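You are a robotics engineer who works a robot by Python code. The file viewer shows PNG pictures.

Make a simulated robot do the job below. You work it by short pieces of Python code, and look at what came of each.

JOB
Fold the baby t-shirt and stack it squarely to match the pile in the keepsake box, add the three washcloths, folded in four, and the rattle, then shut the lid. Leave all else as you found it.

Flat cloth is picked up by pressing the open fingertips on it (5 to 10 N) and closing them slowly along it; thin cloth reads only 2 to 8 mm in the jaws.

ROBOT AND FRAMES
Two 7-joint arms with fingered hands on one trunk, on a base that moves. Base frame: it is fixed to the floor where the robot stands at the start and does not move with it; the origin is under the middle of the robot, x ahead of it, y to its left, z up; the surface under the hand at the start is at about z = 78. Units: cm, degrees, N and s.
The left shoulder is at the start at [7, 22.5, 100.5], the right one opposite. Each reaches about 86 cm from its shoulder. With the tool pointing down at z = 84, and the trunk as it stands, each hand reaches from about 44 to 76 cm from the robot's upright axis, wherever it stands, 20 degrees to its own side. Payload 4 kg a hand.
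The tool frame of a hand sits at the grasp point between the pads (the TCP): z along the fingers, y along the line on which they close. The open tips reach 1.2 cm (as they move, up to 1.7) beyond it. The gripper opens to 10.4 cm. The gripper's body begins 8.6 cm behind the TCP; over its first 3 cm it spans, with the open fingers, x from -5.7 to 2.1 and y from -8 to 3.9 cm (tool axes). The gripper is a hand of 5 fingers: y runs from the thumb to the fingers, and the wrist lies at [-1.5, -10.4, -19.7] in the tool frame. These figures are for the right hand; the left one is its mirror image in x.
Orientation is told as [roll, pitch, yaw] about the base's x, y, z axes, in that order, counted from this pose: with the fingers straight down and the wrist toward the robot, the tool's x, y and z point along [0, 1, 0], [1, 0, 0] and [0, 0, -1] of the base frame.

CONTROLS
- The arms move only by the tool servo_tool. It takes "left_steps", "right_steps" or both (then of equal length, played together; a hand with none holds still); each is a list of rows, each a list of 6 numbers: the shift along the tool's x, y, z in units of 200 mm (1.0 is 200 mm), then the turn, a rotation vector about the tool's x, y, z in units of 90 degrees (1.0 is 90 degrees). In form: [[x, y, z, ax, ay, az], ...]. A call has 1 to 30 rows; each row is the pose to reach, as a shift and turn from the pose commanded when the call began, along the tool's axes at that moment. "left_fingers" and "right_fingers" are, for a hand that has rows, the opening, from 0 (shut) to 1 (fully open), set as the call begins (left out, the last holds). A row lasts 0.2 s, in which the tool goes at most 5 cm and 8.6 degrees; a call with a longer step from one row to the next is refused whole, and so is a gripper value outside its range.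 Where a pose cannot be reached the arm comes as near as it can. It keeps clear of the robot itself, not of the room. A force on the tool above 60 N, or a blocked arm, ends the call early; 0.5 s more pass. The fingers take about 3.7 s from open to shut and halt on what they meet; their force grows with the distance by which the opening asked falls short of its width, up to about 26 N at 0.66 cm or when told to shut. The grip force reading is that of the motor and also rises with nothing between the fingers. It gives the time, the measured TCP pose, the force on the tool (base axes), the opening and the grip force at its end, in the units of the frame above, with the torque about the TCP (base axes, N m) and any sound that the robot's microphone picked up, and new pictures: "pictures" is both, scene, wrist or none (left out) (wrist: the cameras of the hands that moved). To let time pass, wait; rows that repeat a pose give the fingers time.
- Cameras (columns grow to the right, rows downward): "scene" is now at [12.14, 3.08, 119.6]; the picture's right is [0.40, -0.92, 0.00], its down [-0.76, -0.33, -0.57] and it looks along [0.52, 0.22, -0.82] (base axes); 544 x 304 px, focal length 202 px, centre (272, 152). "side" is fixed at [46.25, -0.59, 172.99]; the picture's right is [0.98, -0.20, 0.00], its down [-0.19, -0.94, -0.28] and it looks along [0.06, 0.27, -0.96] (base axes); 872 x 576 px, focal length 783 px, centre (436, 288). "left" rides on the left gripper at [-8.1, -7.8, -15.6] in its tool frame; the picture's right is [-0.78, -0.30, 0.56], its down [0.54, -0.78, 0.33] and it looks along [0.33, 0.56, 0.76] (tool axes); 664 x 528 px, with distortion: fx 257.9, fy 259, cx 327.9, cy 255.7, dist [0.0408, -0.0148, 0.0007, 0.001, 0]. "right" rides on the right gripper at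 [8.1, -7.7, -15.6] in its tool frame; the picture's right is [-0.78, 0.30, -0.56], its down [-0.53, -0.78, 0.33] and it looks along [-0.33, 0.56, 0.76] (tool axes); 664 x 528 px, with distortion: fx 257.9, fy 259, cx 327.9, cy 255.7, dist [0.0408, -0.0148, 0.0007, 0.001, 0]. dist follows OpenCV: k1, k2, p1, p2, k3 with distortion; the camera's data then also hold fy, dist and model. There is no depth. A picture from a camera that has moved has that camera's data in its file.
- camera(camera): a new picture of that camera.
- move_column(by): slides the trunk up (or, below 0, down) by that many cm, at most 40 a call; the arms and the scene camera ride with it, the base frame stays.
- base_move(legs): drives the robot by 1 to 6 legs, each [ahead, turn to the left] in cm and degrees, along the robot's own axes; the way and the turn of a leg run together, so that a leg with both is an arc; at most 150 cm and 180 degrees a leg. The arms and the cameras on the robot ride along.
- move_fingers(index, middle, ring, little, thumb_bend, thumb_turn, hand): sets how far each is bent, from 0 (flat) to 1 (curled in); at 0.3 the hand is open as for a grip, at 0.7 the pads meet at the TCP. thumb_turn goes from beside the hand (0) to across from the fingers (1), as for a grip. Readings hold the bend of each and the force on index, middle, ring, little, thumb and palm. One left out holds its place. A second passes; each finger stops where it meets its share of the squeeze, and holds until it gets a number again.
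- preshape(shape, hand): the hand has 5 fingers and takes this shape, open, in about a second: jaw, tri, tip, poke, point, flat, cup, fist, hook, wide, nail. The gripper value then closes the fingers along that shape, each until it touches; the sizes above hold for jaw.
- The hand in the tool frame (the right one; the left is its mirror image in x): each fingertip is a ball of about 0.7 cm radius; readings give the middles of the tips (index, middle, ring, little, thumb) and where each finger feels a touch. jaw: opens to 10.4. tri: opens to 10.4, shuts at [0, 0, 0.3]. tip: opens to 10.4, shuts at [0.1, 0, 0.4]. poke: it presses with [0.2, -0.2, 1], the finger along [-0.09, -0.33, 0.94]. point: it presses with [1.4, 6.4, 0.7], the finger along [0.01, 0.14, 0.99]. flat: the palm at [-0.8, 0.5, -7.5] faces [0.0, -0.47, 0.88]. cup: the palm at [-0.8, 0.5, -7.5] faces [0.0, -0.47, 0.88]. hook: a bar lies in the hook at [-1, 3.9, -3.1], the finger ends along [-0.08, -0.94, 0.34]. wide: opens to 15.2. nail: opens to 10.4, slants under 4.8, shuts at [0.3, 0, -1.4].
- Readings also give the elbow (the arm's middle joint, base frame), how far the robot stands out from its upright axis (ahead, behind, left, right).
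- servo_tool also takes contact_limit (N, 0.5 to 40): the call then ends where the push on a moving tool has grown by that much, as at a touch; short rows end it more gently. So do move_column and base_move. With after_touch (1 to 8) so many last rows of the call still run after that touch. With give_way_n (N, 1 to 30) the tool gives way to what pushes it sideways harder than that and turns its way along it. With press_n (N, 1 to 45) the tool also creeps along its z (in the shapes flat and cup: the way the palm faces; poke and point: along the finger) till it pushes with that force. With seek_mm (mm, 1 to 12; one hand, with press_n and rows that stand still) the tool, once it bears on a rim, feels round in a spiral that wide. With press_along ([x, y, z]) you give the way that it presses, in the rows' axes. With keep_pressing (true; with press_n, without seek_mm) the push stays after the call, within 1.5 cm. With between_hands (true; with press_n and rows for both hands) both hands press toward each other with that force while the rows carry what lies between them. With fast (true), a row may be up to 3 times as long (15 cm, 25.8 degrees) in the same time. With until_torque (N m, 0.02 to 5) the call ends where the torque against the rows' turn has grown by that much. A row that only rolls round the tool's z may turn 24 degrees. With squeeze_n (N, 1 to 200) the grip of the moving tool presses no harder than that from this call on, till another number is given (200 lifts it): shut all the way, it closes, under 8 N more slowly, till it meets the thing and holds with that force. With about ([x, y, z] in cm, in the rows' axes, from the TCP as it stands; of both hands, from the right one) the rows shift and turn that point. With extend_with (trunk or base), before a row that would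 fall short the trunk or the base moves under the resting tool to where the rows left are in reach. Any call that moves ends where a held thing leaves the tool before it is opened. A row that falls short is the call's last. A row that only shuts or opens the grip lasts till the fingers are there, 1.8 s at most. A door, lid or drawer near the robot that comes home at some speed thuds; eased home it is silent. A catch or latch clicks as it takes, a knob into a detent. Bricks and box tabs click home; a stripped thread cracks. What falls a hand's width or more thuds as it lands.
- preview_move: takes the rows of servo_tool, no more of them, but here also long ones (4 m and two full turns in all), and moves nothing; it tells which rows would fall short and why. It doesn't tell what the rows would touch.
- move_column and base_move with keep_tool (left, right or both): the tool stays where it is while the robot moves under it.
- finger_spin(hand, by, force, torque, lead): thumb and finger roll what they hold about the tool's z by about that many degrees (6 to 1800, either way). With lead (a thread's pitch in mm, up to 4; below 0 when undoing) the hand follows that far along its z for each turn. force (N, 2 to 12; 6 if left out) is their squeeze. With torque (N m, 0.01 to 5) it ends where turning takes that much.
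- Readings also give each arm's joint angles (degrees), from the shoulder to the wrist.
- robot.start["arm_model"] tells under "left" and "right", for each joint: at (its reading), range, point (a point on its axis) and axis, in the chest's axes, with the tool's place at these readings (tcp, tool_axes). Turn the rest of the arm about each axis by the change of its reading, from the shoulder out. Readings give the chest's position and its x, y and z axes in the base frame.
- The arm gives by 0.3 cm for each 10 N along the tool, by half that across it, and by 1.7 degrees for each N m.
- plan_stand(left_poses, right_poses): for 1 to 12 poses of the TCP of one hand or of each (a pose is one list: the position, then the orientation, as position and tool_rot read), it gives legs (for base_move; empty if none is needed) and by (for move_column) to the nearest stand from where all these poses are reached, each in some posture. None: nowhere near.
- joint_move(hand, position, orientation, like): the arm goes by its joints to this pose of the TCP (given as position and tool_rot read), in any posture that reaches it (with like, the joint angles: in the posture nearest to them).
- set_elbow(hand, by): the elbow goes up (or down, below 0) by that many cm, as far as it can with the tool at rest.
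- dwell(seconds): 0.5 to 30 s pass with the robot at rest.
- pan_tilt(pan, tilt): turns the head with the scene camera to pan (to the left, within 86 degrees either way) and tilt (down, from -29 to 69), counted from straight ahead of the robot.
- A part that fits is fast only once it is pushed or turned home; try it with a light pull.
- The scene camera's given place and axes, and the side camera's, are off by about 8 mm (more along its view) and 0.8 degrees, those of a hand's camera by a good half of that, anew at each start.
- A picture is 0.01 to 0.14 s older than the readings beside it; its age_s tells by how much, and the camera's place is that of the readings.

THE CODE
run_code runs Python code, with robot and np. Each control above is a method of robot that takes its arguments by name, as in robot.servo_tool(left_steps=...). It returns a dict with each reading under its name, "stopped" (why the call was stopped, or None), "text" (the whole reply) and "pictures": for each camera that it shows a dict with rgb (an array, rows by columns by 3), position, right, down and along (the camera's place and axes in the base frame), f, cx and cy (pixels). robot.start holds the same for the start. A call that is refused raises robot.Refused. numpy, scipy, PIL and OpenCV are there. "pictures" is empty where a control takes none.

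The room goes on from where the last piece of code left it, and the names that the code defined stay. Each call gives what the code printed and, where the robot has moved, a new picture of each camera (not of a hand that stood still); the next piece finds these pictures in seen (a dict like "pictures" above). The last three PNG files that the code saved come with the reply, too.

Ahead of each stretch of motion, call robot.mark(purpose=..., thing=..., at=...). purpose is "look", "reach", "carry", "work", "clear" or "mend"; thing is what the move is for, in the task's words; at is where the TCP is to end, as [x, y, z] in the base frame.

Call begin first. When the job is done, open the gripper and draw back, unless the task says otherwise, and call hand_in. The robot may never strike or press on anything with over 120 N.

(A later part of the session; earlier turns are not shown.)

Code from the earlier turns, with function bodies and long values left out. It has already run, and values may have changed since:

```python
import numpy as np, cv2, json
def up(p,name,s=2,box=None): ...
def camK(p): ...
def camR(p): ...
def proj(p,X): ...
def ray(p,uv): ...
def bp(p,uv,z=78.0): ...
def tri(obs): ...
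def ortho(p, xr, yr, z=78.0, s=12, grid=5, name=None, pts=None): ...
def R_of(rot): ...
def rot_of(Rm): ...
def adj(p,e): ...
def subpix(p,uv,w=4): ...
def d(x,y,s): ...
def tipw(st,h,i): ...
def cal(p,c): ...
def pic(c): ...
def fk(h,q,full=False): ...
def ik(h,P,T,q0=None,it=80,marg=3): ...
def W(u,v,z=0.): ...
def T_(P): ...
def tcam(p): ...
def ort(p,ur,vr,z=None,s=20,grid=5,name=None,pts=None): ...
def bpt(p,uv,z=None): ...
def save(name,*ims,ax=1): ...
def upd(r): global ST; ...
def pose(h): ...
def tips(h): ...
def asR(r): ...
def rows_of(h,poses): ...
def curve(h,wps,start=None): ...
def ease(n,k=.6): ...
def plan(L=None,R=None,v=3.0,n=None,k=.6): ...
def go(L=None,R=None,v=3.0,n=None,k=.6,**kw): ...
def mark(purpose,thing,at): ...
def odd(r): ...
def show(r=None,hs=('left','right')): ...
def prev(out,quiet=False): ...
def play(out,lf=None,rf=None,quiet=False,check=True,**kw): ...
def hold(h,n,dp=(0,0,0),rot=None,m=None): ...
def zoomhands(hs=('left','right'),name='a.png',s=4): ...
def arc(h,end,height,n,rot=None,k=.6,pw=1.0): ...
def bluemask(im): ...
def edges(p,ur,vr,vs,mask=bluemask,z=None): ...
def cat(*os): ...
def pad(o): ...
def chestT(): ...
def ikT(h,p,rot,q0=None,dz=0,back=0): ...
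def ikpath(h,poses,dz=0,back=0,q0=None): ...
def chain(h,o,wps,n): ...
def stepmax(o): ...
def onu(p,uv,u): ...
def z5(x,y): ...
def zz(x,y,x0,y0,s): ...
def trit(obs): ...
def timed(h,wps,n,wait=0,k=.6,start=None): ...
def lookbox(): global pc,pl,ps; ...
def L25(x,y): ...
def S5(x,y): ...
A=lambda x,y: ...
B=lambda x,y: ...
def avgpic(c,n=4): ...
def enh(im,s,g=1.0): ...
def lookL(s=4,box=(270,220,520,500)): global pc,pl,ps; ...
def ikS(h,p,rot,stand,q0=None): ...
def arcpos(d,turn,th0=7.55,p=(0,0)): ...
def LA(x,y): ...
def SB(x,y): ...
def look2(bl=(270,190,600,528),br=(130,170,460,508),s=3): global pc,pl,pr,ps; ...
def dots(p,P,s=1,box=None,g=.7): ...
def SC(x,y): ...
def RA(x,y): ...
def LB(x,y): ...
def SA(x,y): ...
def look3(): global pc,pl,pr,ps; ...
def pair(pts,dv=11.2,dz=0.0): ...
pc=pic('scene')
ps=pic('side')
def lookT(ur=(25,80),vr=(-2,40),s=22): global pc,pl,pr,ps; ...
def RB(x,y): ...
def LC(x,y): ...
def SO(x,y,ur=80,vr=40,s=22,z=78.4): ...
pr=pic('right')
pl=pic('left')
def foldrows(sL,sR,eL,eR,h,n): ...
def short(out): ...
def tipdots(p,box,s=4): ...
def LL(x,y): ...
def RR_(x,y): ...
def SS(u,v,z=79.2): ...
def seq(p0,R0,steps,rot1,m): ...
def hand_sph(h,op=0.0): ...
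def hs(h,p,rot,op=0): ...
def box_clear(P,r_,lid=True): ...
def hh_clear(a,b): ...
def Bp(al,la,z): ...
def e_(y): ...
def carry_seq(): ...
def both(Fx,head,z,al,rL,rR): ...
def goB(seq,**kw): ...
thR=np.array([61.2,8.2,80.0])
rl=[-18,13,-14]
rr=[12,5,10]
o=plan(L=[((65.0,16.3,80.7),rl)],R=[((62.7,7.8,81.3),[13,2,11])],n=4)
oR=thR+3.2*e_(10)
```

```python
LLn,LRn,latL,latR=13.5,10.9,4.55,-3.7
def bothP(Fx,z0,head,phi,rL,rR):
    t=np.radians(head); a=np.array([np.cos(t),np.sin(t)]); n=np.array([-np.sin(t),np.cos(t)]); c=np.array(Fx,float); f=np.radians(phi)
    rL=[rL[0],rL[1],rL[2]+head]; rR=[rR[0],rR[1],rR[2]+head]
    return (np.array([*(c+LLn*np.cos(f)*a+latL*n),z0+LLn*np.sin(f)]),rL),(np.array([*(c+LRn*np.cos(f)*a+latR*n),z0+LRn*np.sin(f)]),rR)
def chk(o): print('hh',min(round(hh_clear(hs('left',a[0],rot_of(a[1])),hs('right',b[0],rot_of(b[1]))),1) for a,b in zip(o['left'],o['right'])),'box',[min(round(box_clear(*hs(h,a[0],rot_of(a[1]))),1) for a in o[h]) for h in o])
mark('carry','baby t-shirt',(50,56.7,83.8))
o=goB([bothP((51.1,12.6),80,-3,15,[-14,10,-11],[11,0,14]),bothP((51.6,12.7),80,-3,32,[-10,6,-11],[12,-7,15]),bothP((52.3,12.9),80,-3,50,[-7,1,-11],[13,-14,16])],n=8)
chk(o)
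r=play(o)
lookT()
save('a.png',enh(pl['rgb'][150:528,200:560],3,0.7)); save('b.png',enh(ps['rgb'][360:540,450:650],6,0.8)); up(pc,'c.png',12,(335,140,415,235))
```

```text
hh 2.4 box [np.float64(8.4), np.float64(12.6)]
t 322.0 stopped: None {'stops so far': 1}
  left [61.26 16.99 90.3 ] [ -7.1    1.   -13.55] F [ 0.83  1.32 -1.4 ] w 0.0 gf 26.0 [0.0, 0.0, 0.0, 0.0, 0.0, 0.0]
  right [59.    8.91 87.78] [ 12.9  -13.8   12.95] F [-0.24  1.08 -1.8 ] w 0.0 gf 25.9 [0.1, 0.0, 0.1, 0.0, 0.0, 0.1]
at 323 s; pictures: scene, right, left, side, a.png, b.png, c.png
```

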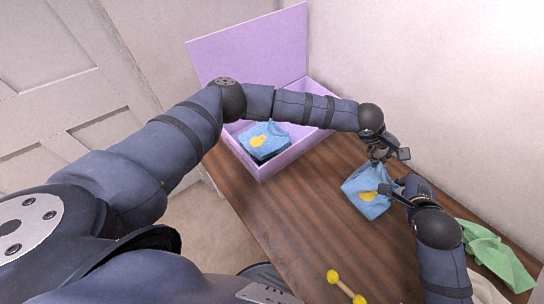

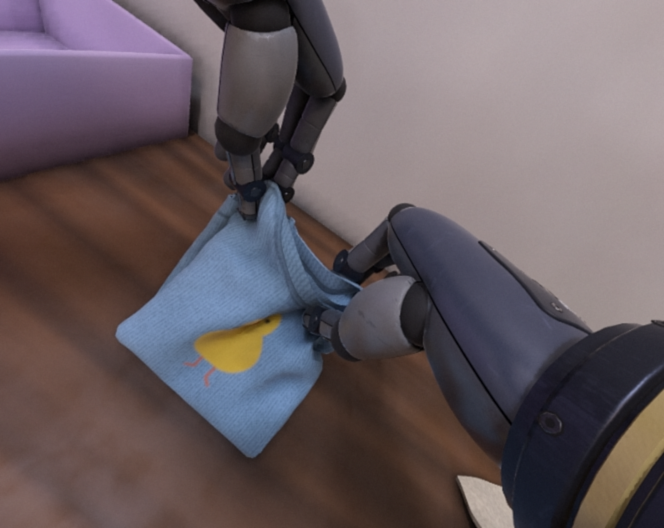

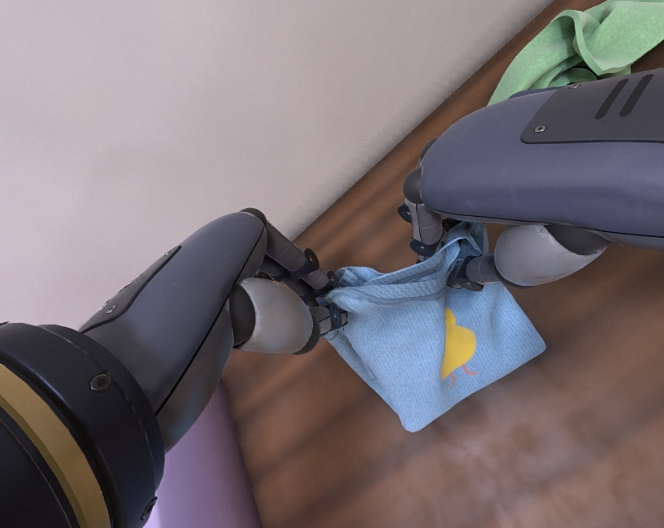

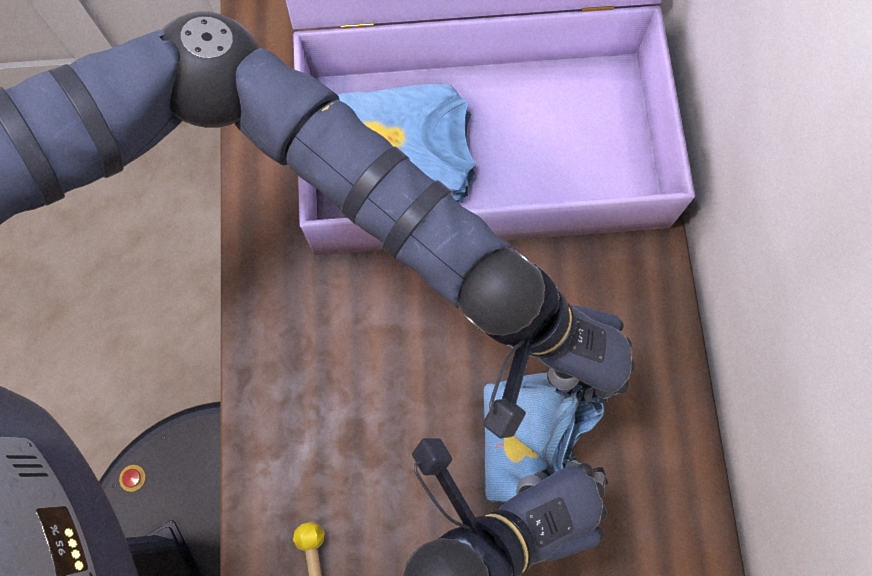

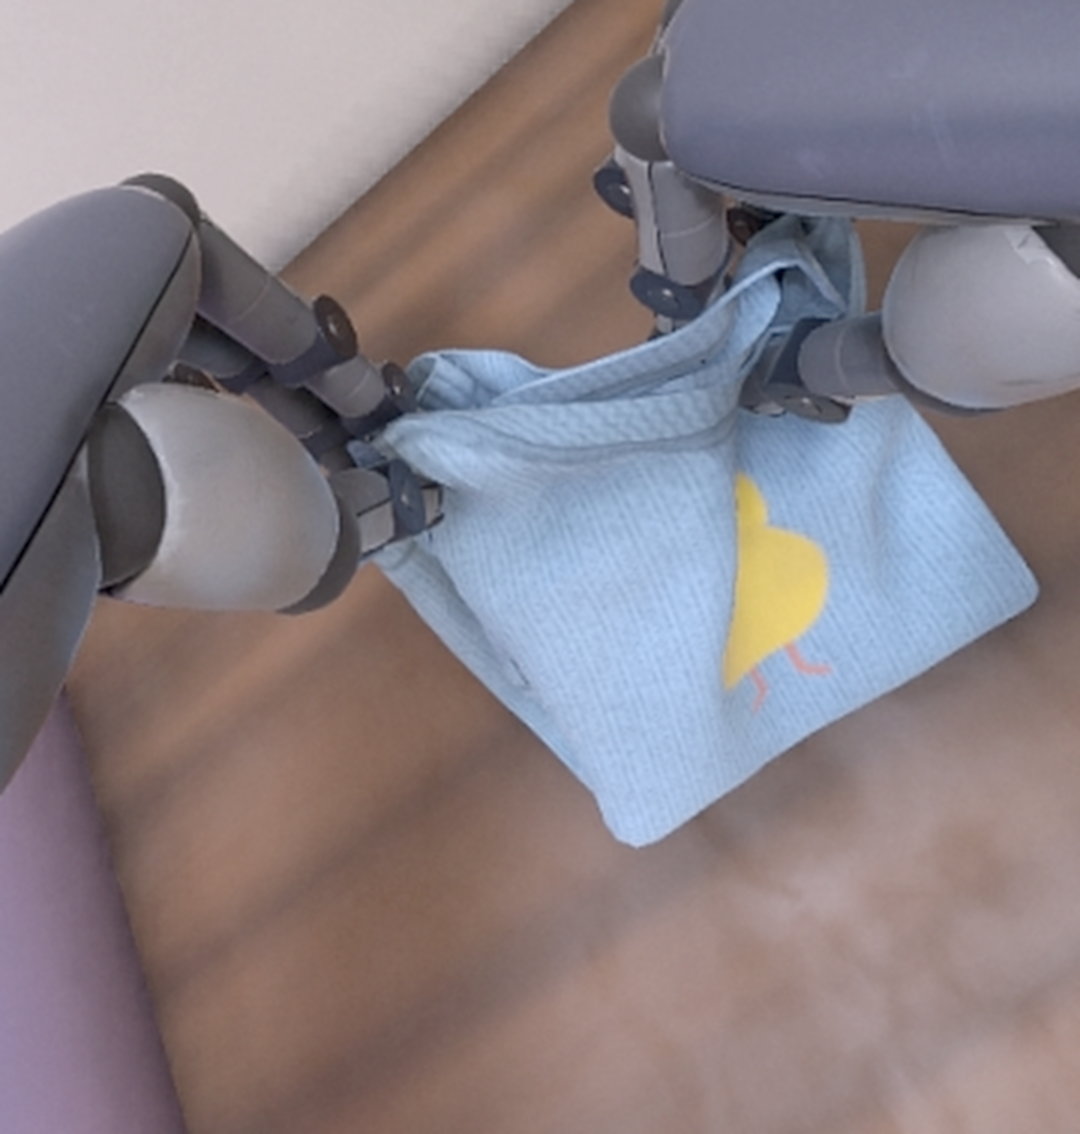

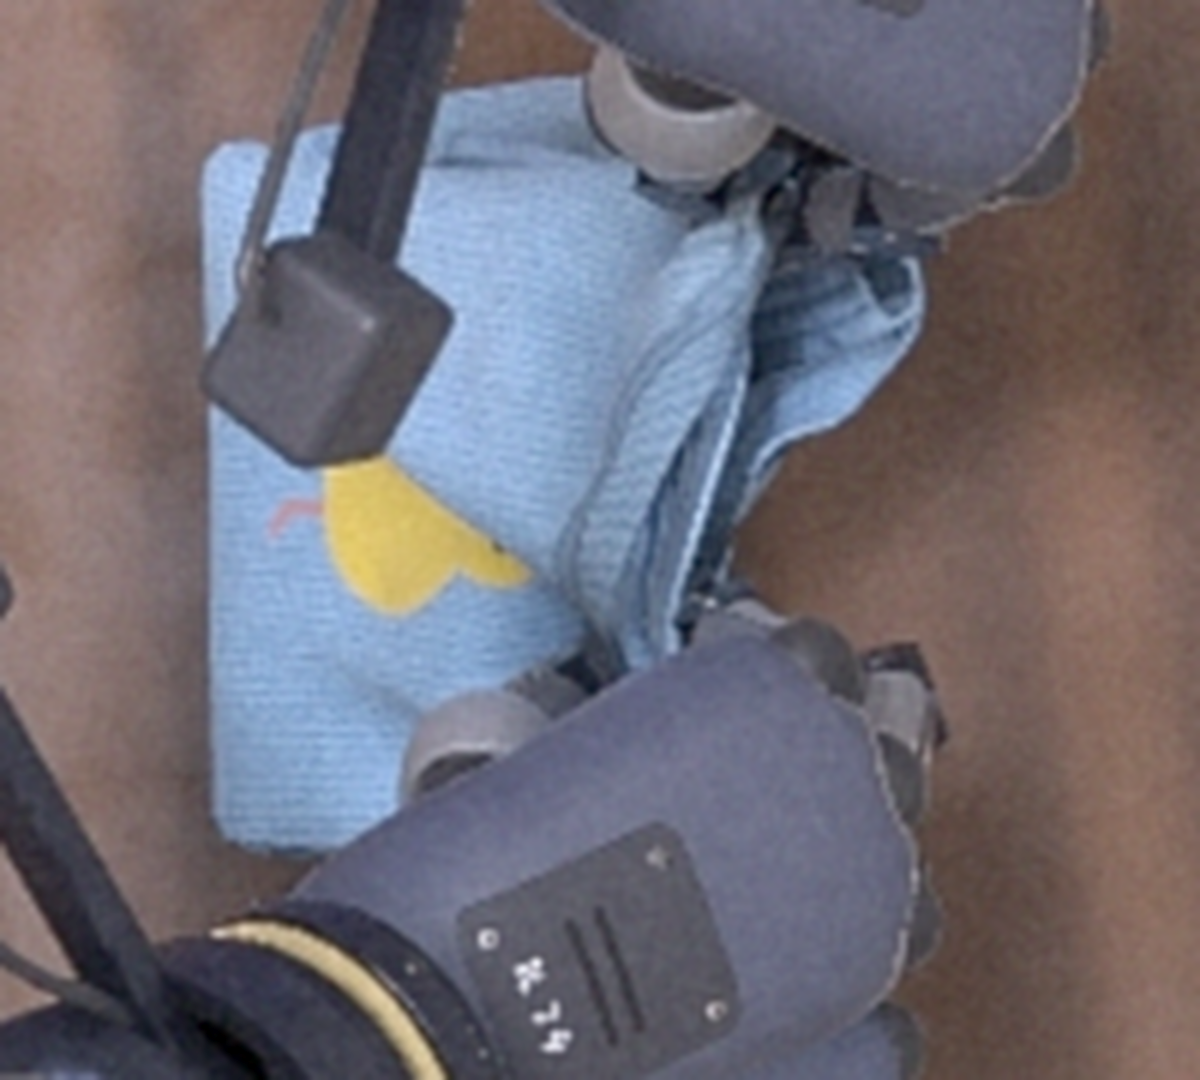

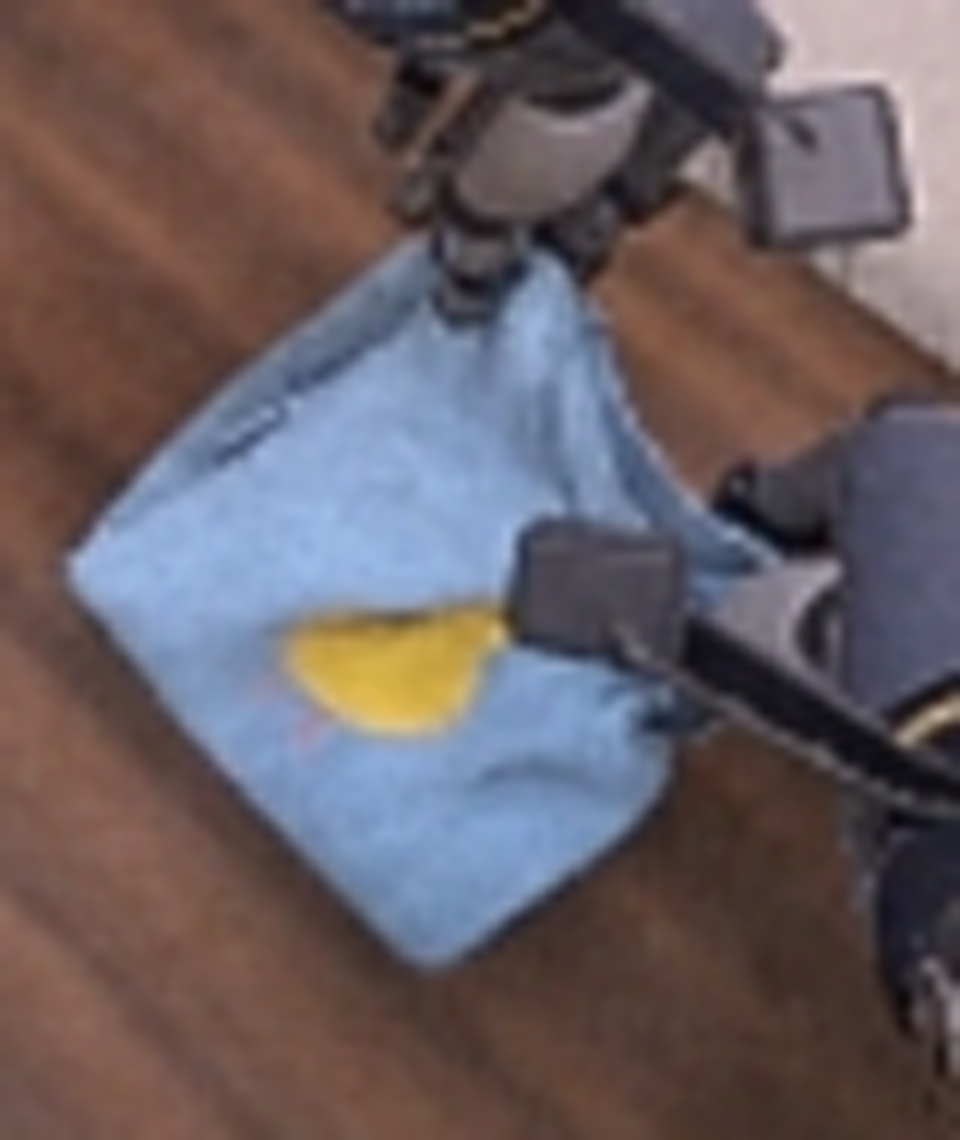

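```python
seq_=[bothP((55,16),83,-2,75,[-4,-5,-11],[13,-22,17]),bothP((55,27),91,-1,88,[-2,-9,-11],[14,-28,18]),bothP((49,40),92.5,0,88,[0,-10,-10],[14,-30,21]),bothP((42,50),91.5,0,88,[0,-8,-10],[14,-28,23]),bothP((39,52.2),86.5,0,88,[0,-6,-10],[14,-26,23])]
o=goB(seq_,v=3.0)
chk(o); print(len(o['left']))
rest=[bothP((36.5,52.2),83.4,0,f_,a,b) for f_,a,b in ((70,[0,-3,-10],[14,-22,22]),(45,[0,2,-10],[14,-18,21]),(20,[0,6,-10],[14,-13,20]),(2,[0,8,-10],[14,-10,20]))]
t={'left':o['left'][1::2]+[(s_[0][0],asR(s_[0][1])) for s_ in rest],'right':o['right'][1::2]+[(s_[1][0],asR(s_[1][1])) for s_ in rest]}
chk(t)
if prev(t):
    r=play(o)
    look2()
```

```text
hh 3.5 box [np.float64(3.9), np.float64(9.4)]
19
hh 3.4 box [np.float64(2.0), np.float64(2.9)]
every row is in reach
t 329.5 stopped: None {'stops so far': 1}
  left [ 39.68  56.87 100.11] [  0.1   -5.9  -10.25] F [-0.39  3.68 -0.1 ] w 0.0 gf 26.7 [0.0, 0.1, 0.0, 0.0, 0.0, 0.1]
  right [39.48 48.51 97.3 ] [ 14.2  -26.    22.95] F [-1.53  0.1  -3.  ] w 0.0 gf 26.1 [0.0, 0.0, 0.0, 0.1, 0.0, 0.0]
at 330 s; pictures: scene, right, left, side, a.png, b.png, c.png
```

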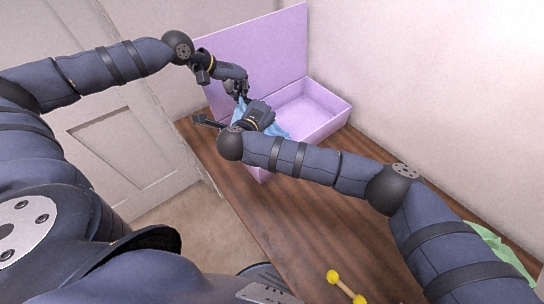

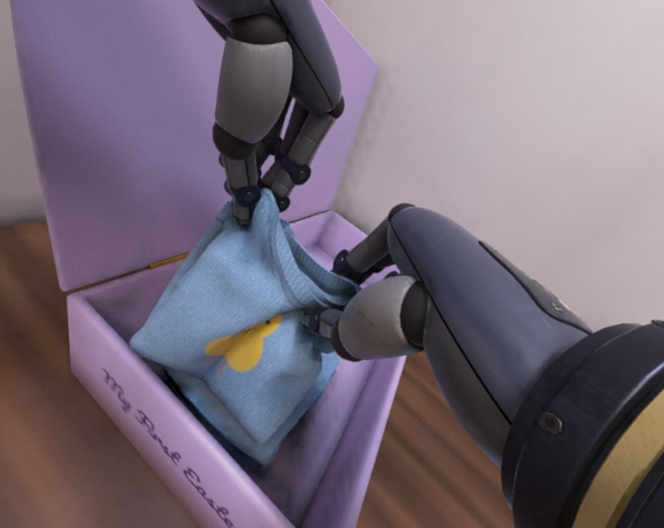

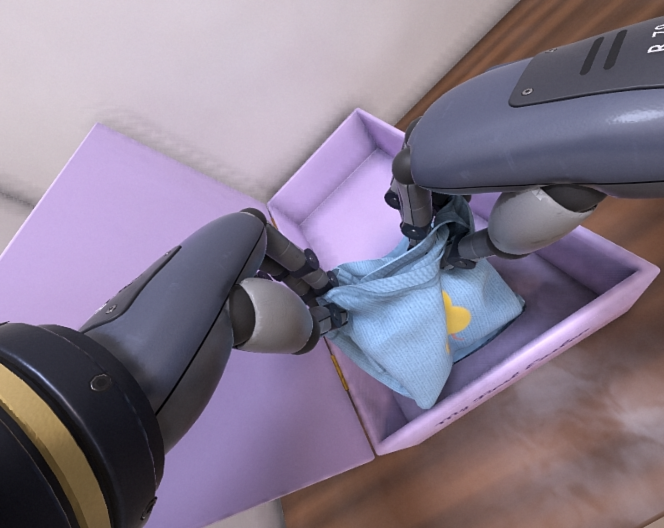

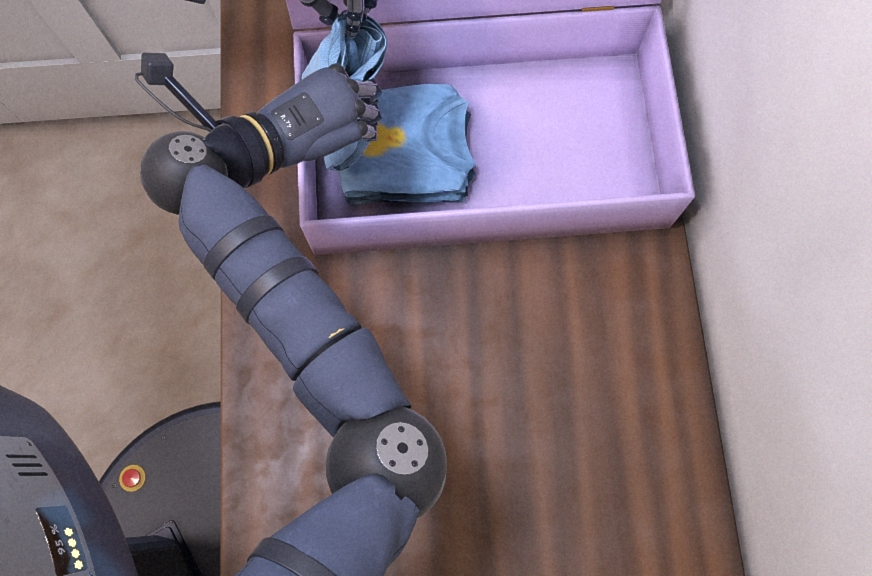

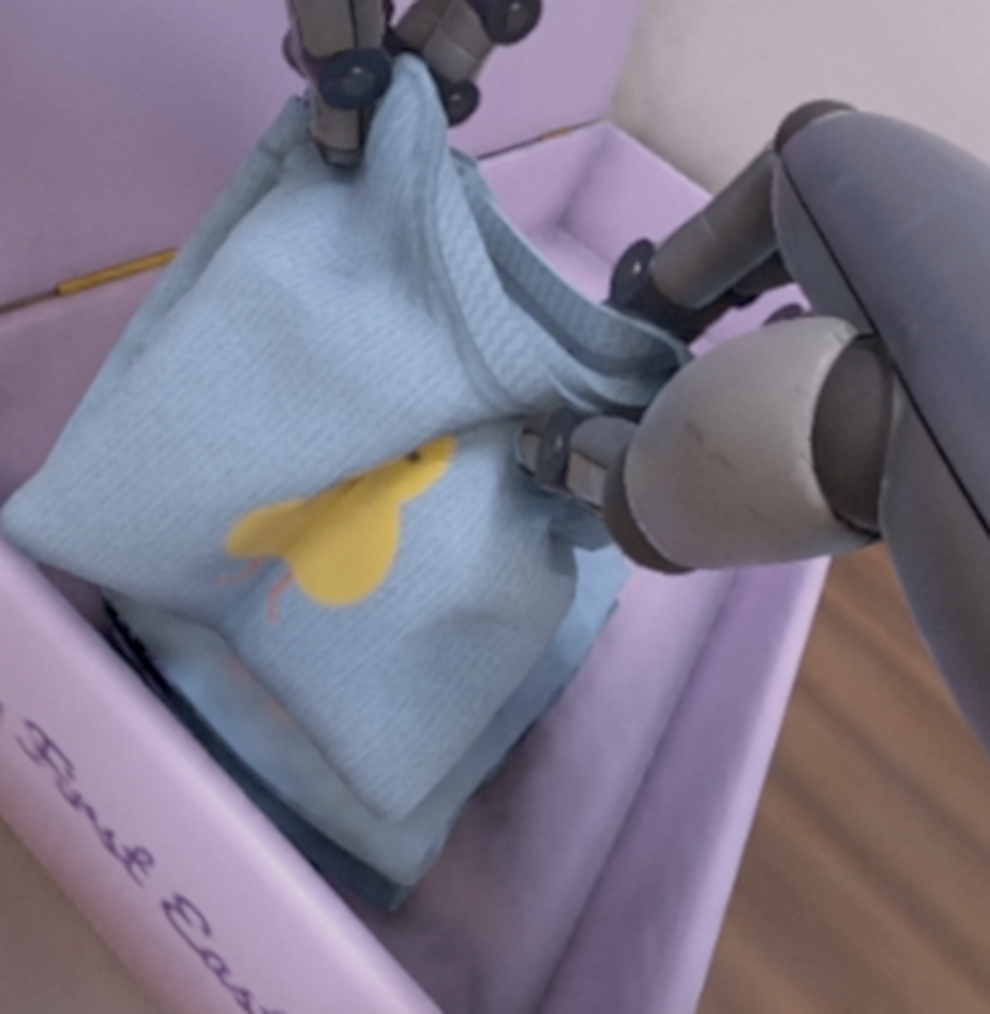

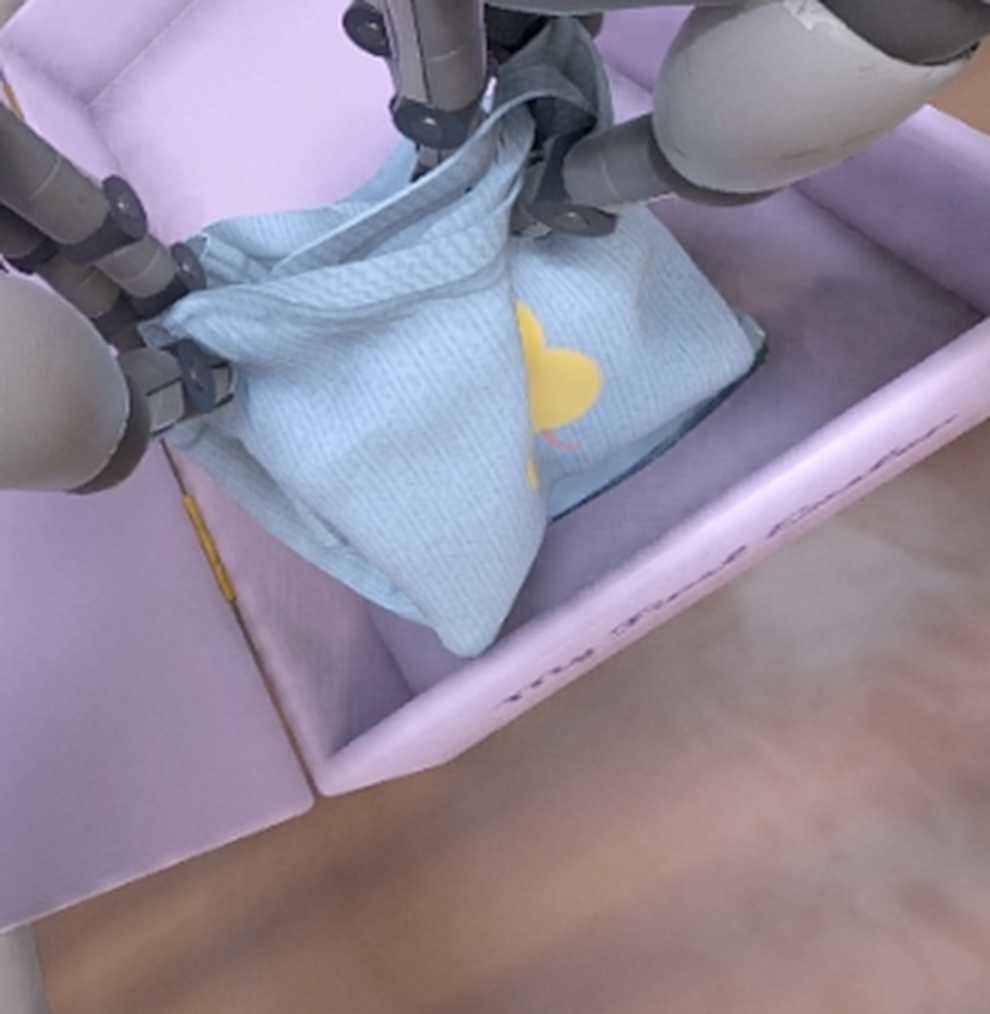

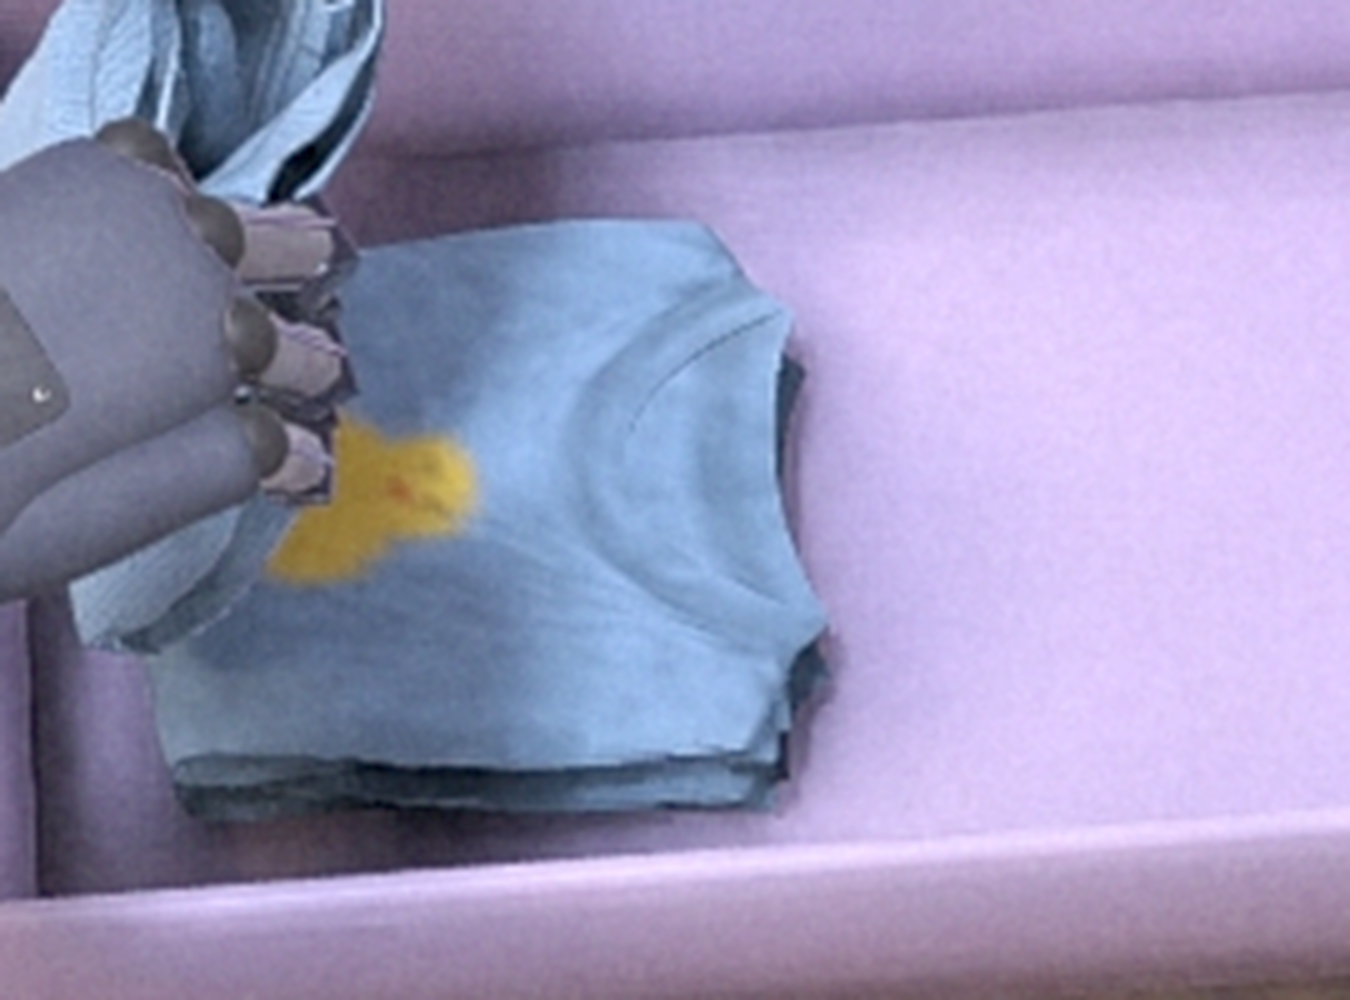

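```python
print('L',trit([(pr,zz(8,520,130,170,3)),(pl,zz(470,652,270,190,3))]))
print('R',trit([(pr,zz(392,815,130,170,3)),(pl,zz(750,358,270,190,3)),(ps,zz(85,640,310,40,5))]))
print('mid',trit([(pr,zz(220,628,130,170,3)),(pl,zz(548,512,270,190,3))]))
print('pile R corner',trit([(pr,zz(410,885,130,170,3)),(pl,zz(765,335,270,190,3)),(ps,zz(172,768,310,40,5))]))
p0=robot.start['pictures']['side']
ort(p0,(30,60),(38,66),z=81.5,s=32,name='a.png')
```

```text
L (array([33.35, 58.35, 87.36]), [[1.2, 0.0], [-0.1, 0.9]])
R (array([35.56, 46.41, 86.49]), [[0.1, -3.4], [3.3, 1.2], [0.7, 0.3]])
mid (array([36.11, 53.82, 84.57]), [[-5.7, -1.0], [1.4, -4.7]])
pile R corner (array([36.95, 44.85, 81.82]), [[0.3, -5.3], [3.0, 1.2], [-0.1, 1.2]])
at 330 s; pictures: a.png
```

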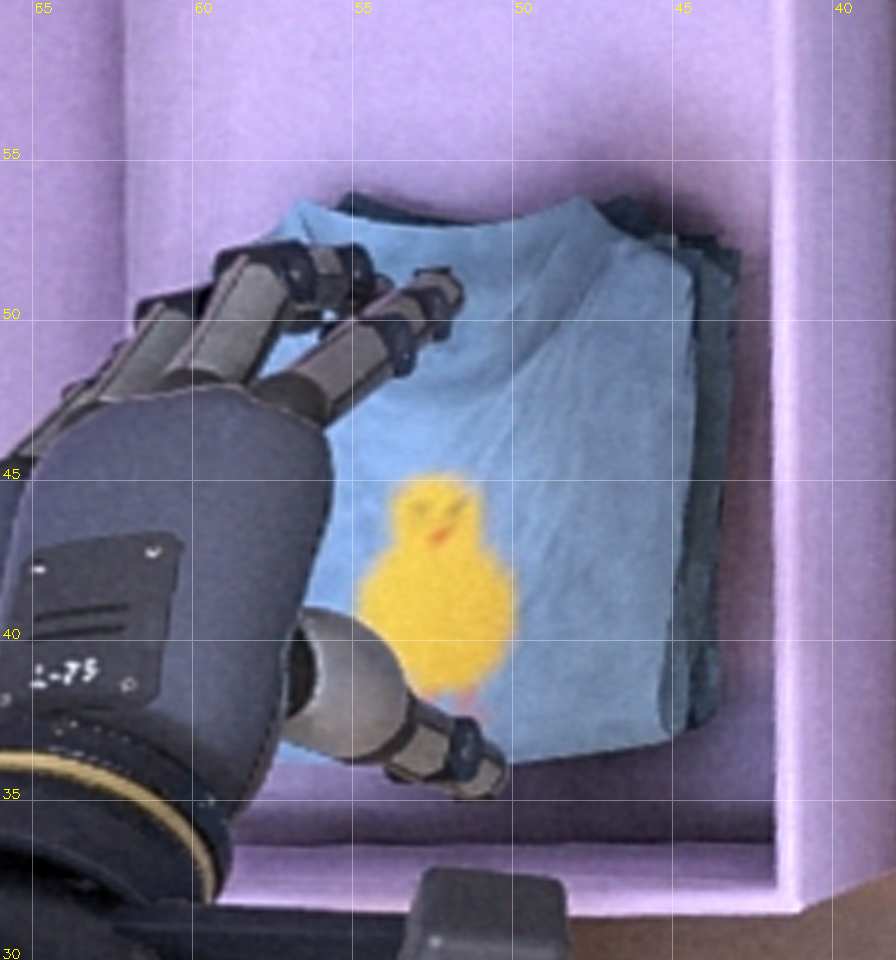

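```python
rest=[bothP((fx,52.15),z0,0,f_,a,b) for fx,z0,f_,a,b in ((37.3,84.0,74,[0,-4,-10],[14,-23,22]),(36.3,82.3,62,[0,-1,-10],[14,-20,21]),(36.1,82.6,42,[0,3,-10],[14,-16,20]),(36.2,83.2,20,[0,7,-10],[14,-11,19]),(36.5,83.5,3,[-2,10,-10],[14,-7,18]))]
o=goB(rest,v=1.8)
chk(o); print(len(o['left']))
r=play(o)
look2()
```

```text
hh 3.3 box [np.float64(1.9), np.float64(2.9)]
11
t 335.1 stopped: None {'stops so far': 1}
  left [49.91 56.63 84.63] [ -1.9   10.   -10.05] F [-1.95  4.08  7.7 ] w 0.0 gf 25.7 [0.1, 0.1, 0.1, 0.0, 0.1, 0.1]
  right [47.21 48.42 84.65] [14.   -7.2  18.15] F [-0.05  1.91  7.8 ] w 0.0 gf 25.5 [0.0, 0.1, 0.0, 0.0, 0.0, 0.0]
at 336 s; pictures: scene, right, left, side, a.png, b.png, c.png
```

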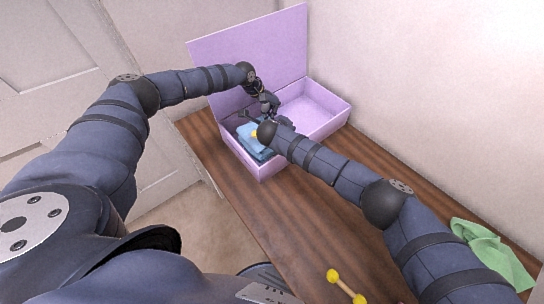

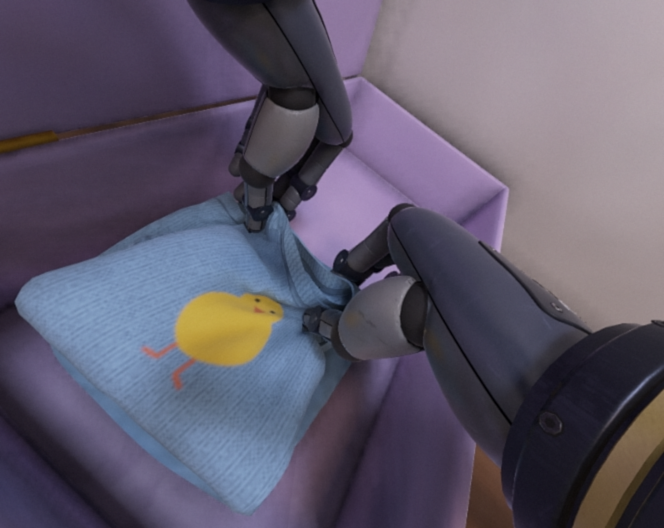

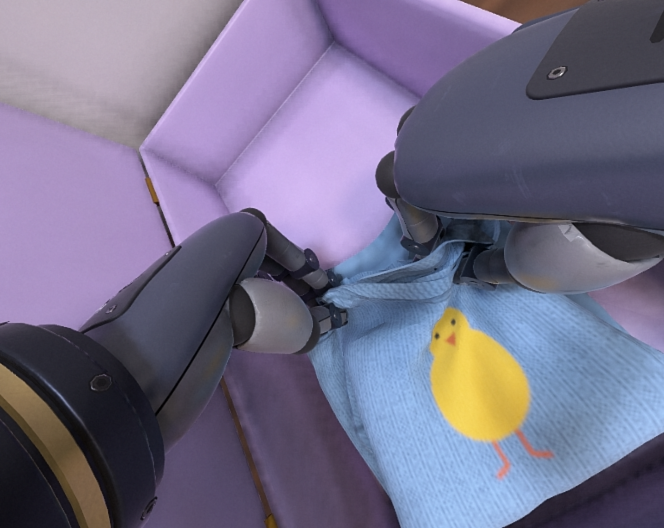

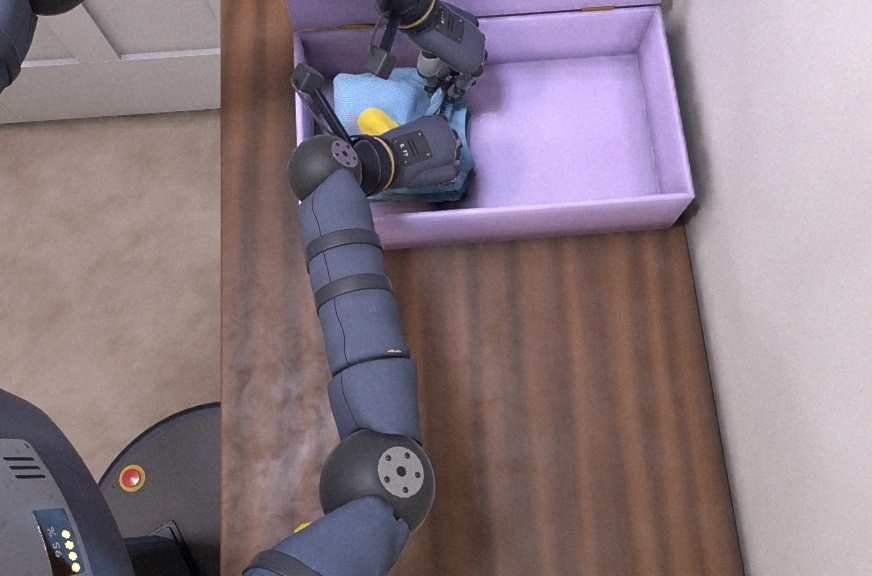

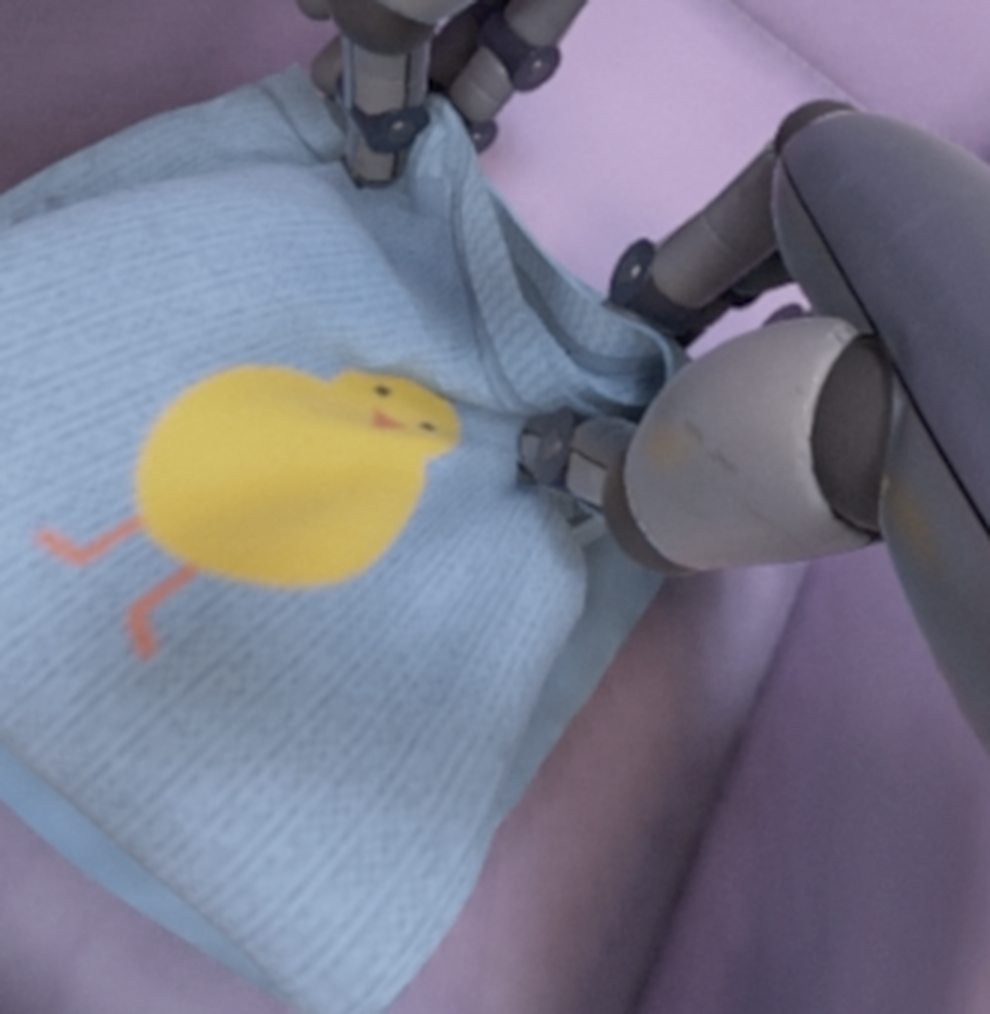

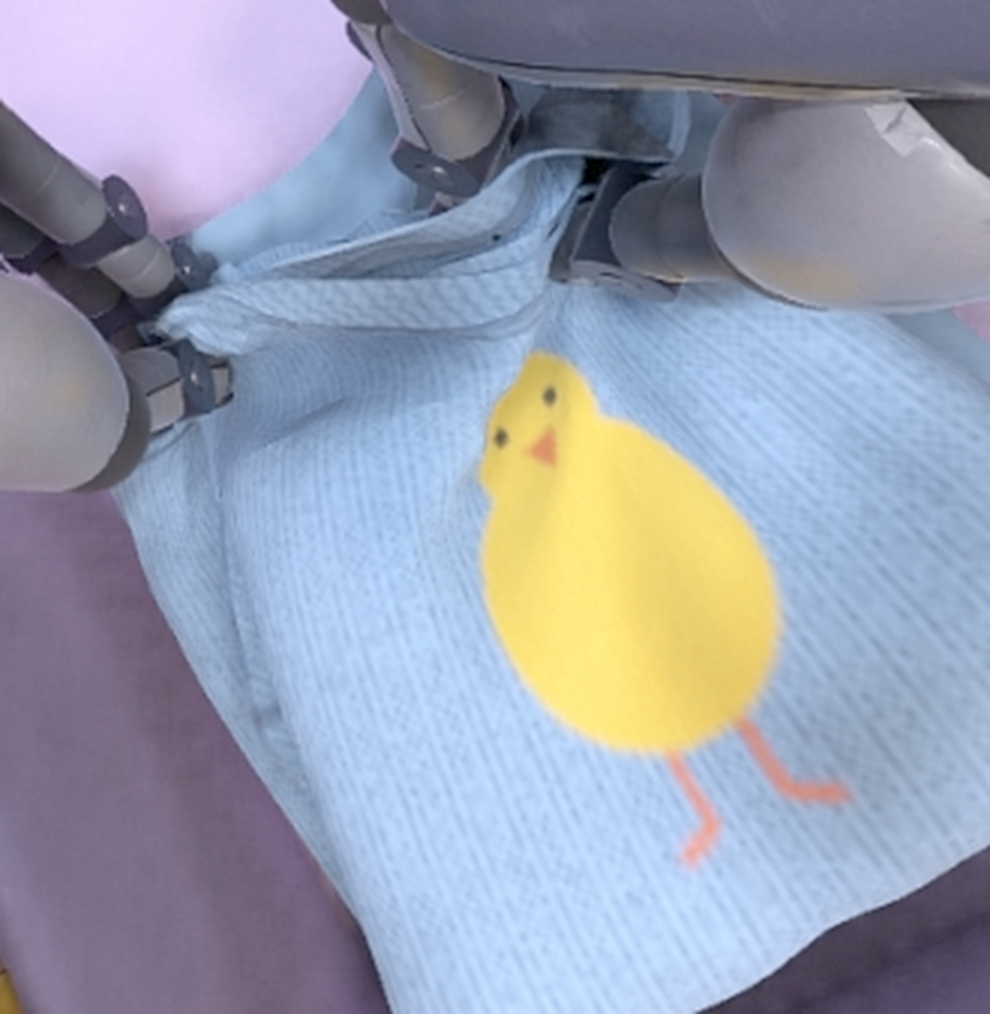

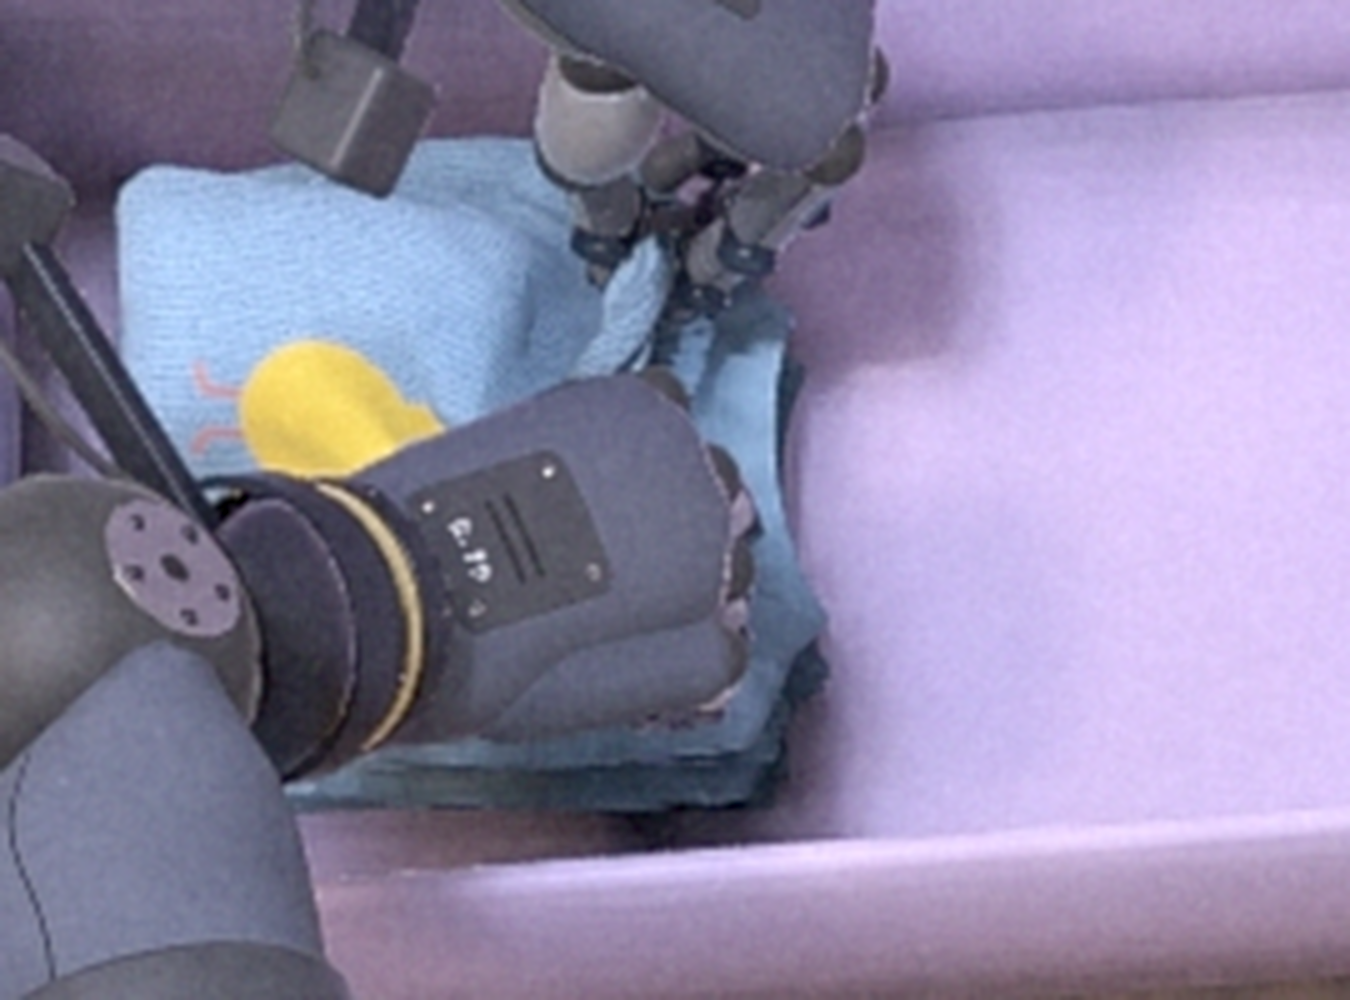

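```python
save('a.png',enh(pr['rgb'][180:528,0:380],3,0.7)); save('b.png',enh(pl['rgb'][200:528,290:664],3,0.7))
print('L corner',trit([(pr,(18,300)),(ps,zz(125,185,310,40,5))]))
print('foot L',trit([(pr,zz(40,533,130,170,3)),(pl,zz(688,862,270,190,3)),(ps,zz(197,365,310,40,5))]))
print('foot R',trit([(pr,zz(147,657,130,170,3)),(pl,zz(848,793,270,190,3)),(ps,zz(197,452,310,40,5))]))
for z in (83,84,85): print(z,'R corner',bpt(pr,(247,513),z),'R edge',bpt(pr,zz(585,590,130,170,3),z),'Ledge',bpt(pl,zz(160,610,270,190,3),z),bpt(ps,zz(480,140,310,40,5),z))
ort(pr,(30,60),(38,66),z=84.3,s=32,name='c.png')
```

```text
L corner (array([36.5 , 61.4 , 82.05]), [[-1.5, -0.5], [0.3, 0.4]])
foot L (array([38.37, 53.73, 86.11]), [[1.0, -2.7], [-0.1, 0.0], [-0.7, 0.6]])
foot R (array([38.22, 51.3 , 86.17]), [[1.3, -5.3], [1.3, 0.3], [-1.1, 0.9]])
83 R corner [36.71 45.14 83.  ] R edge [44.53 45.67 83.  ] Ledge [45.57 61.5  83.  ] [45.83 61.48 83.  ]
84 R corner [36.72 45.37 84.  ] R edge [44.09 45.87 84.  ] Ledge [45.47 60.88 84.  ] [45.83 60.86 84.  ]
85 R corner [36.74 45.6  85.  ] R edge [43.66 46.06 85.  ] Ledge [45.38 60.26 85.  ] [45.83 60.24 85.  ]
at 336 s; pictures: a.png, b.png, c.png
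```

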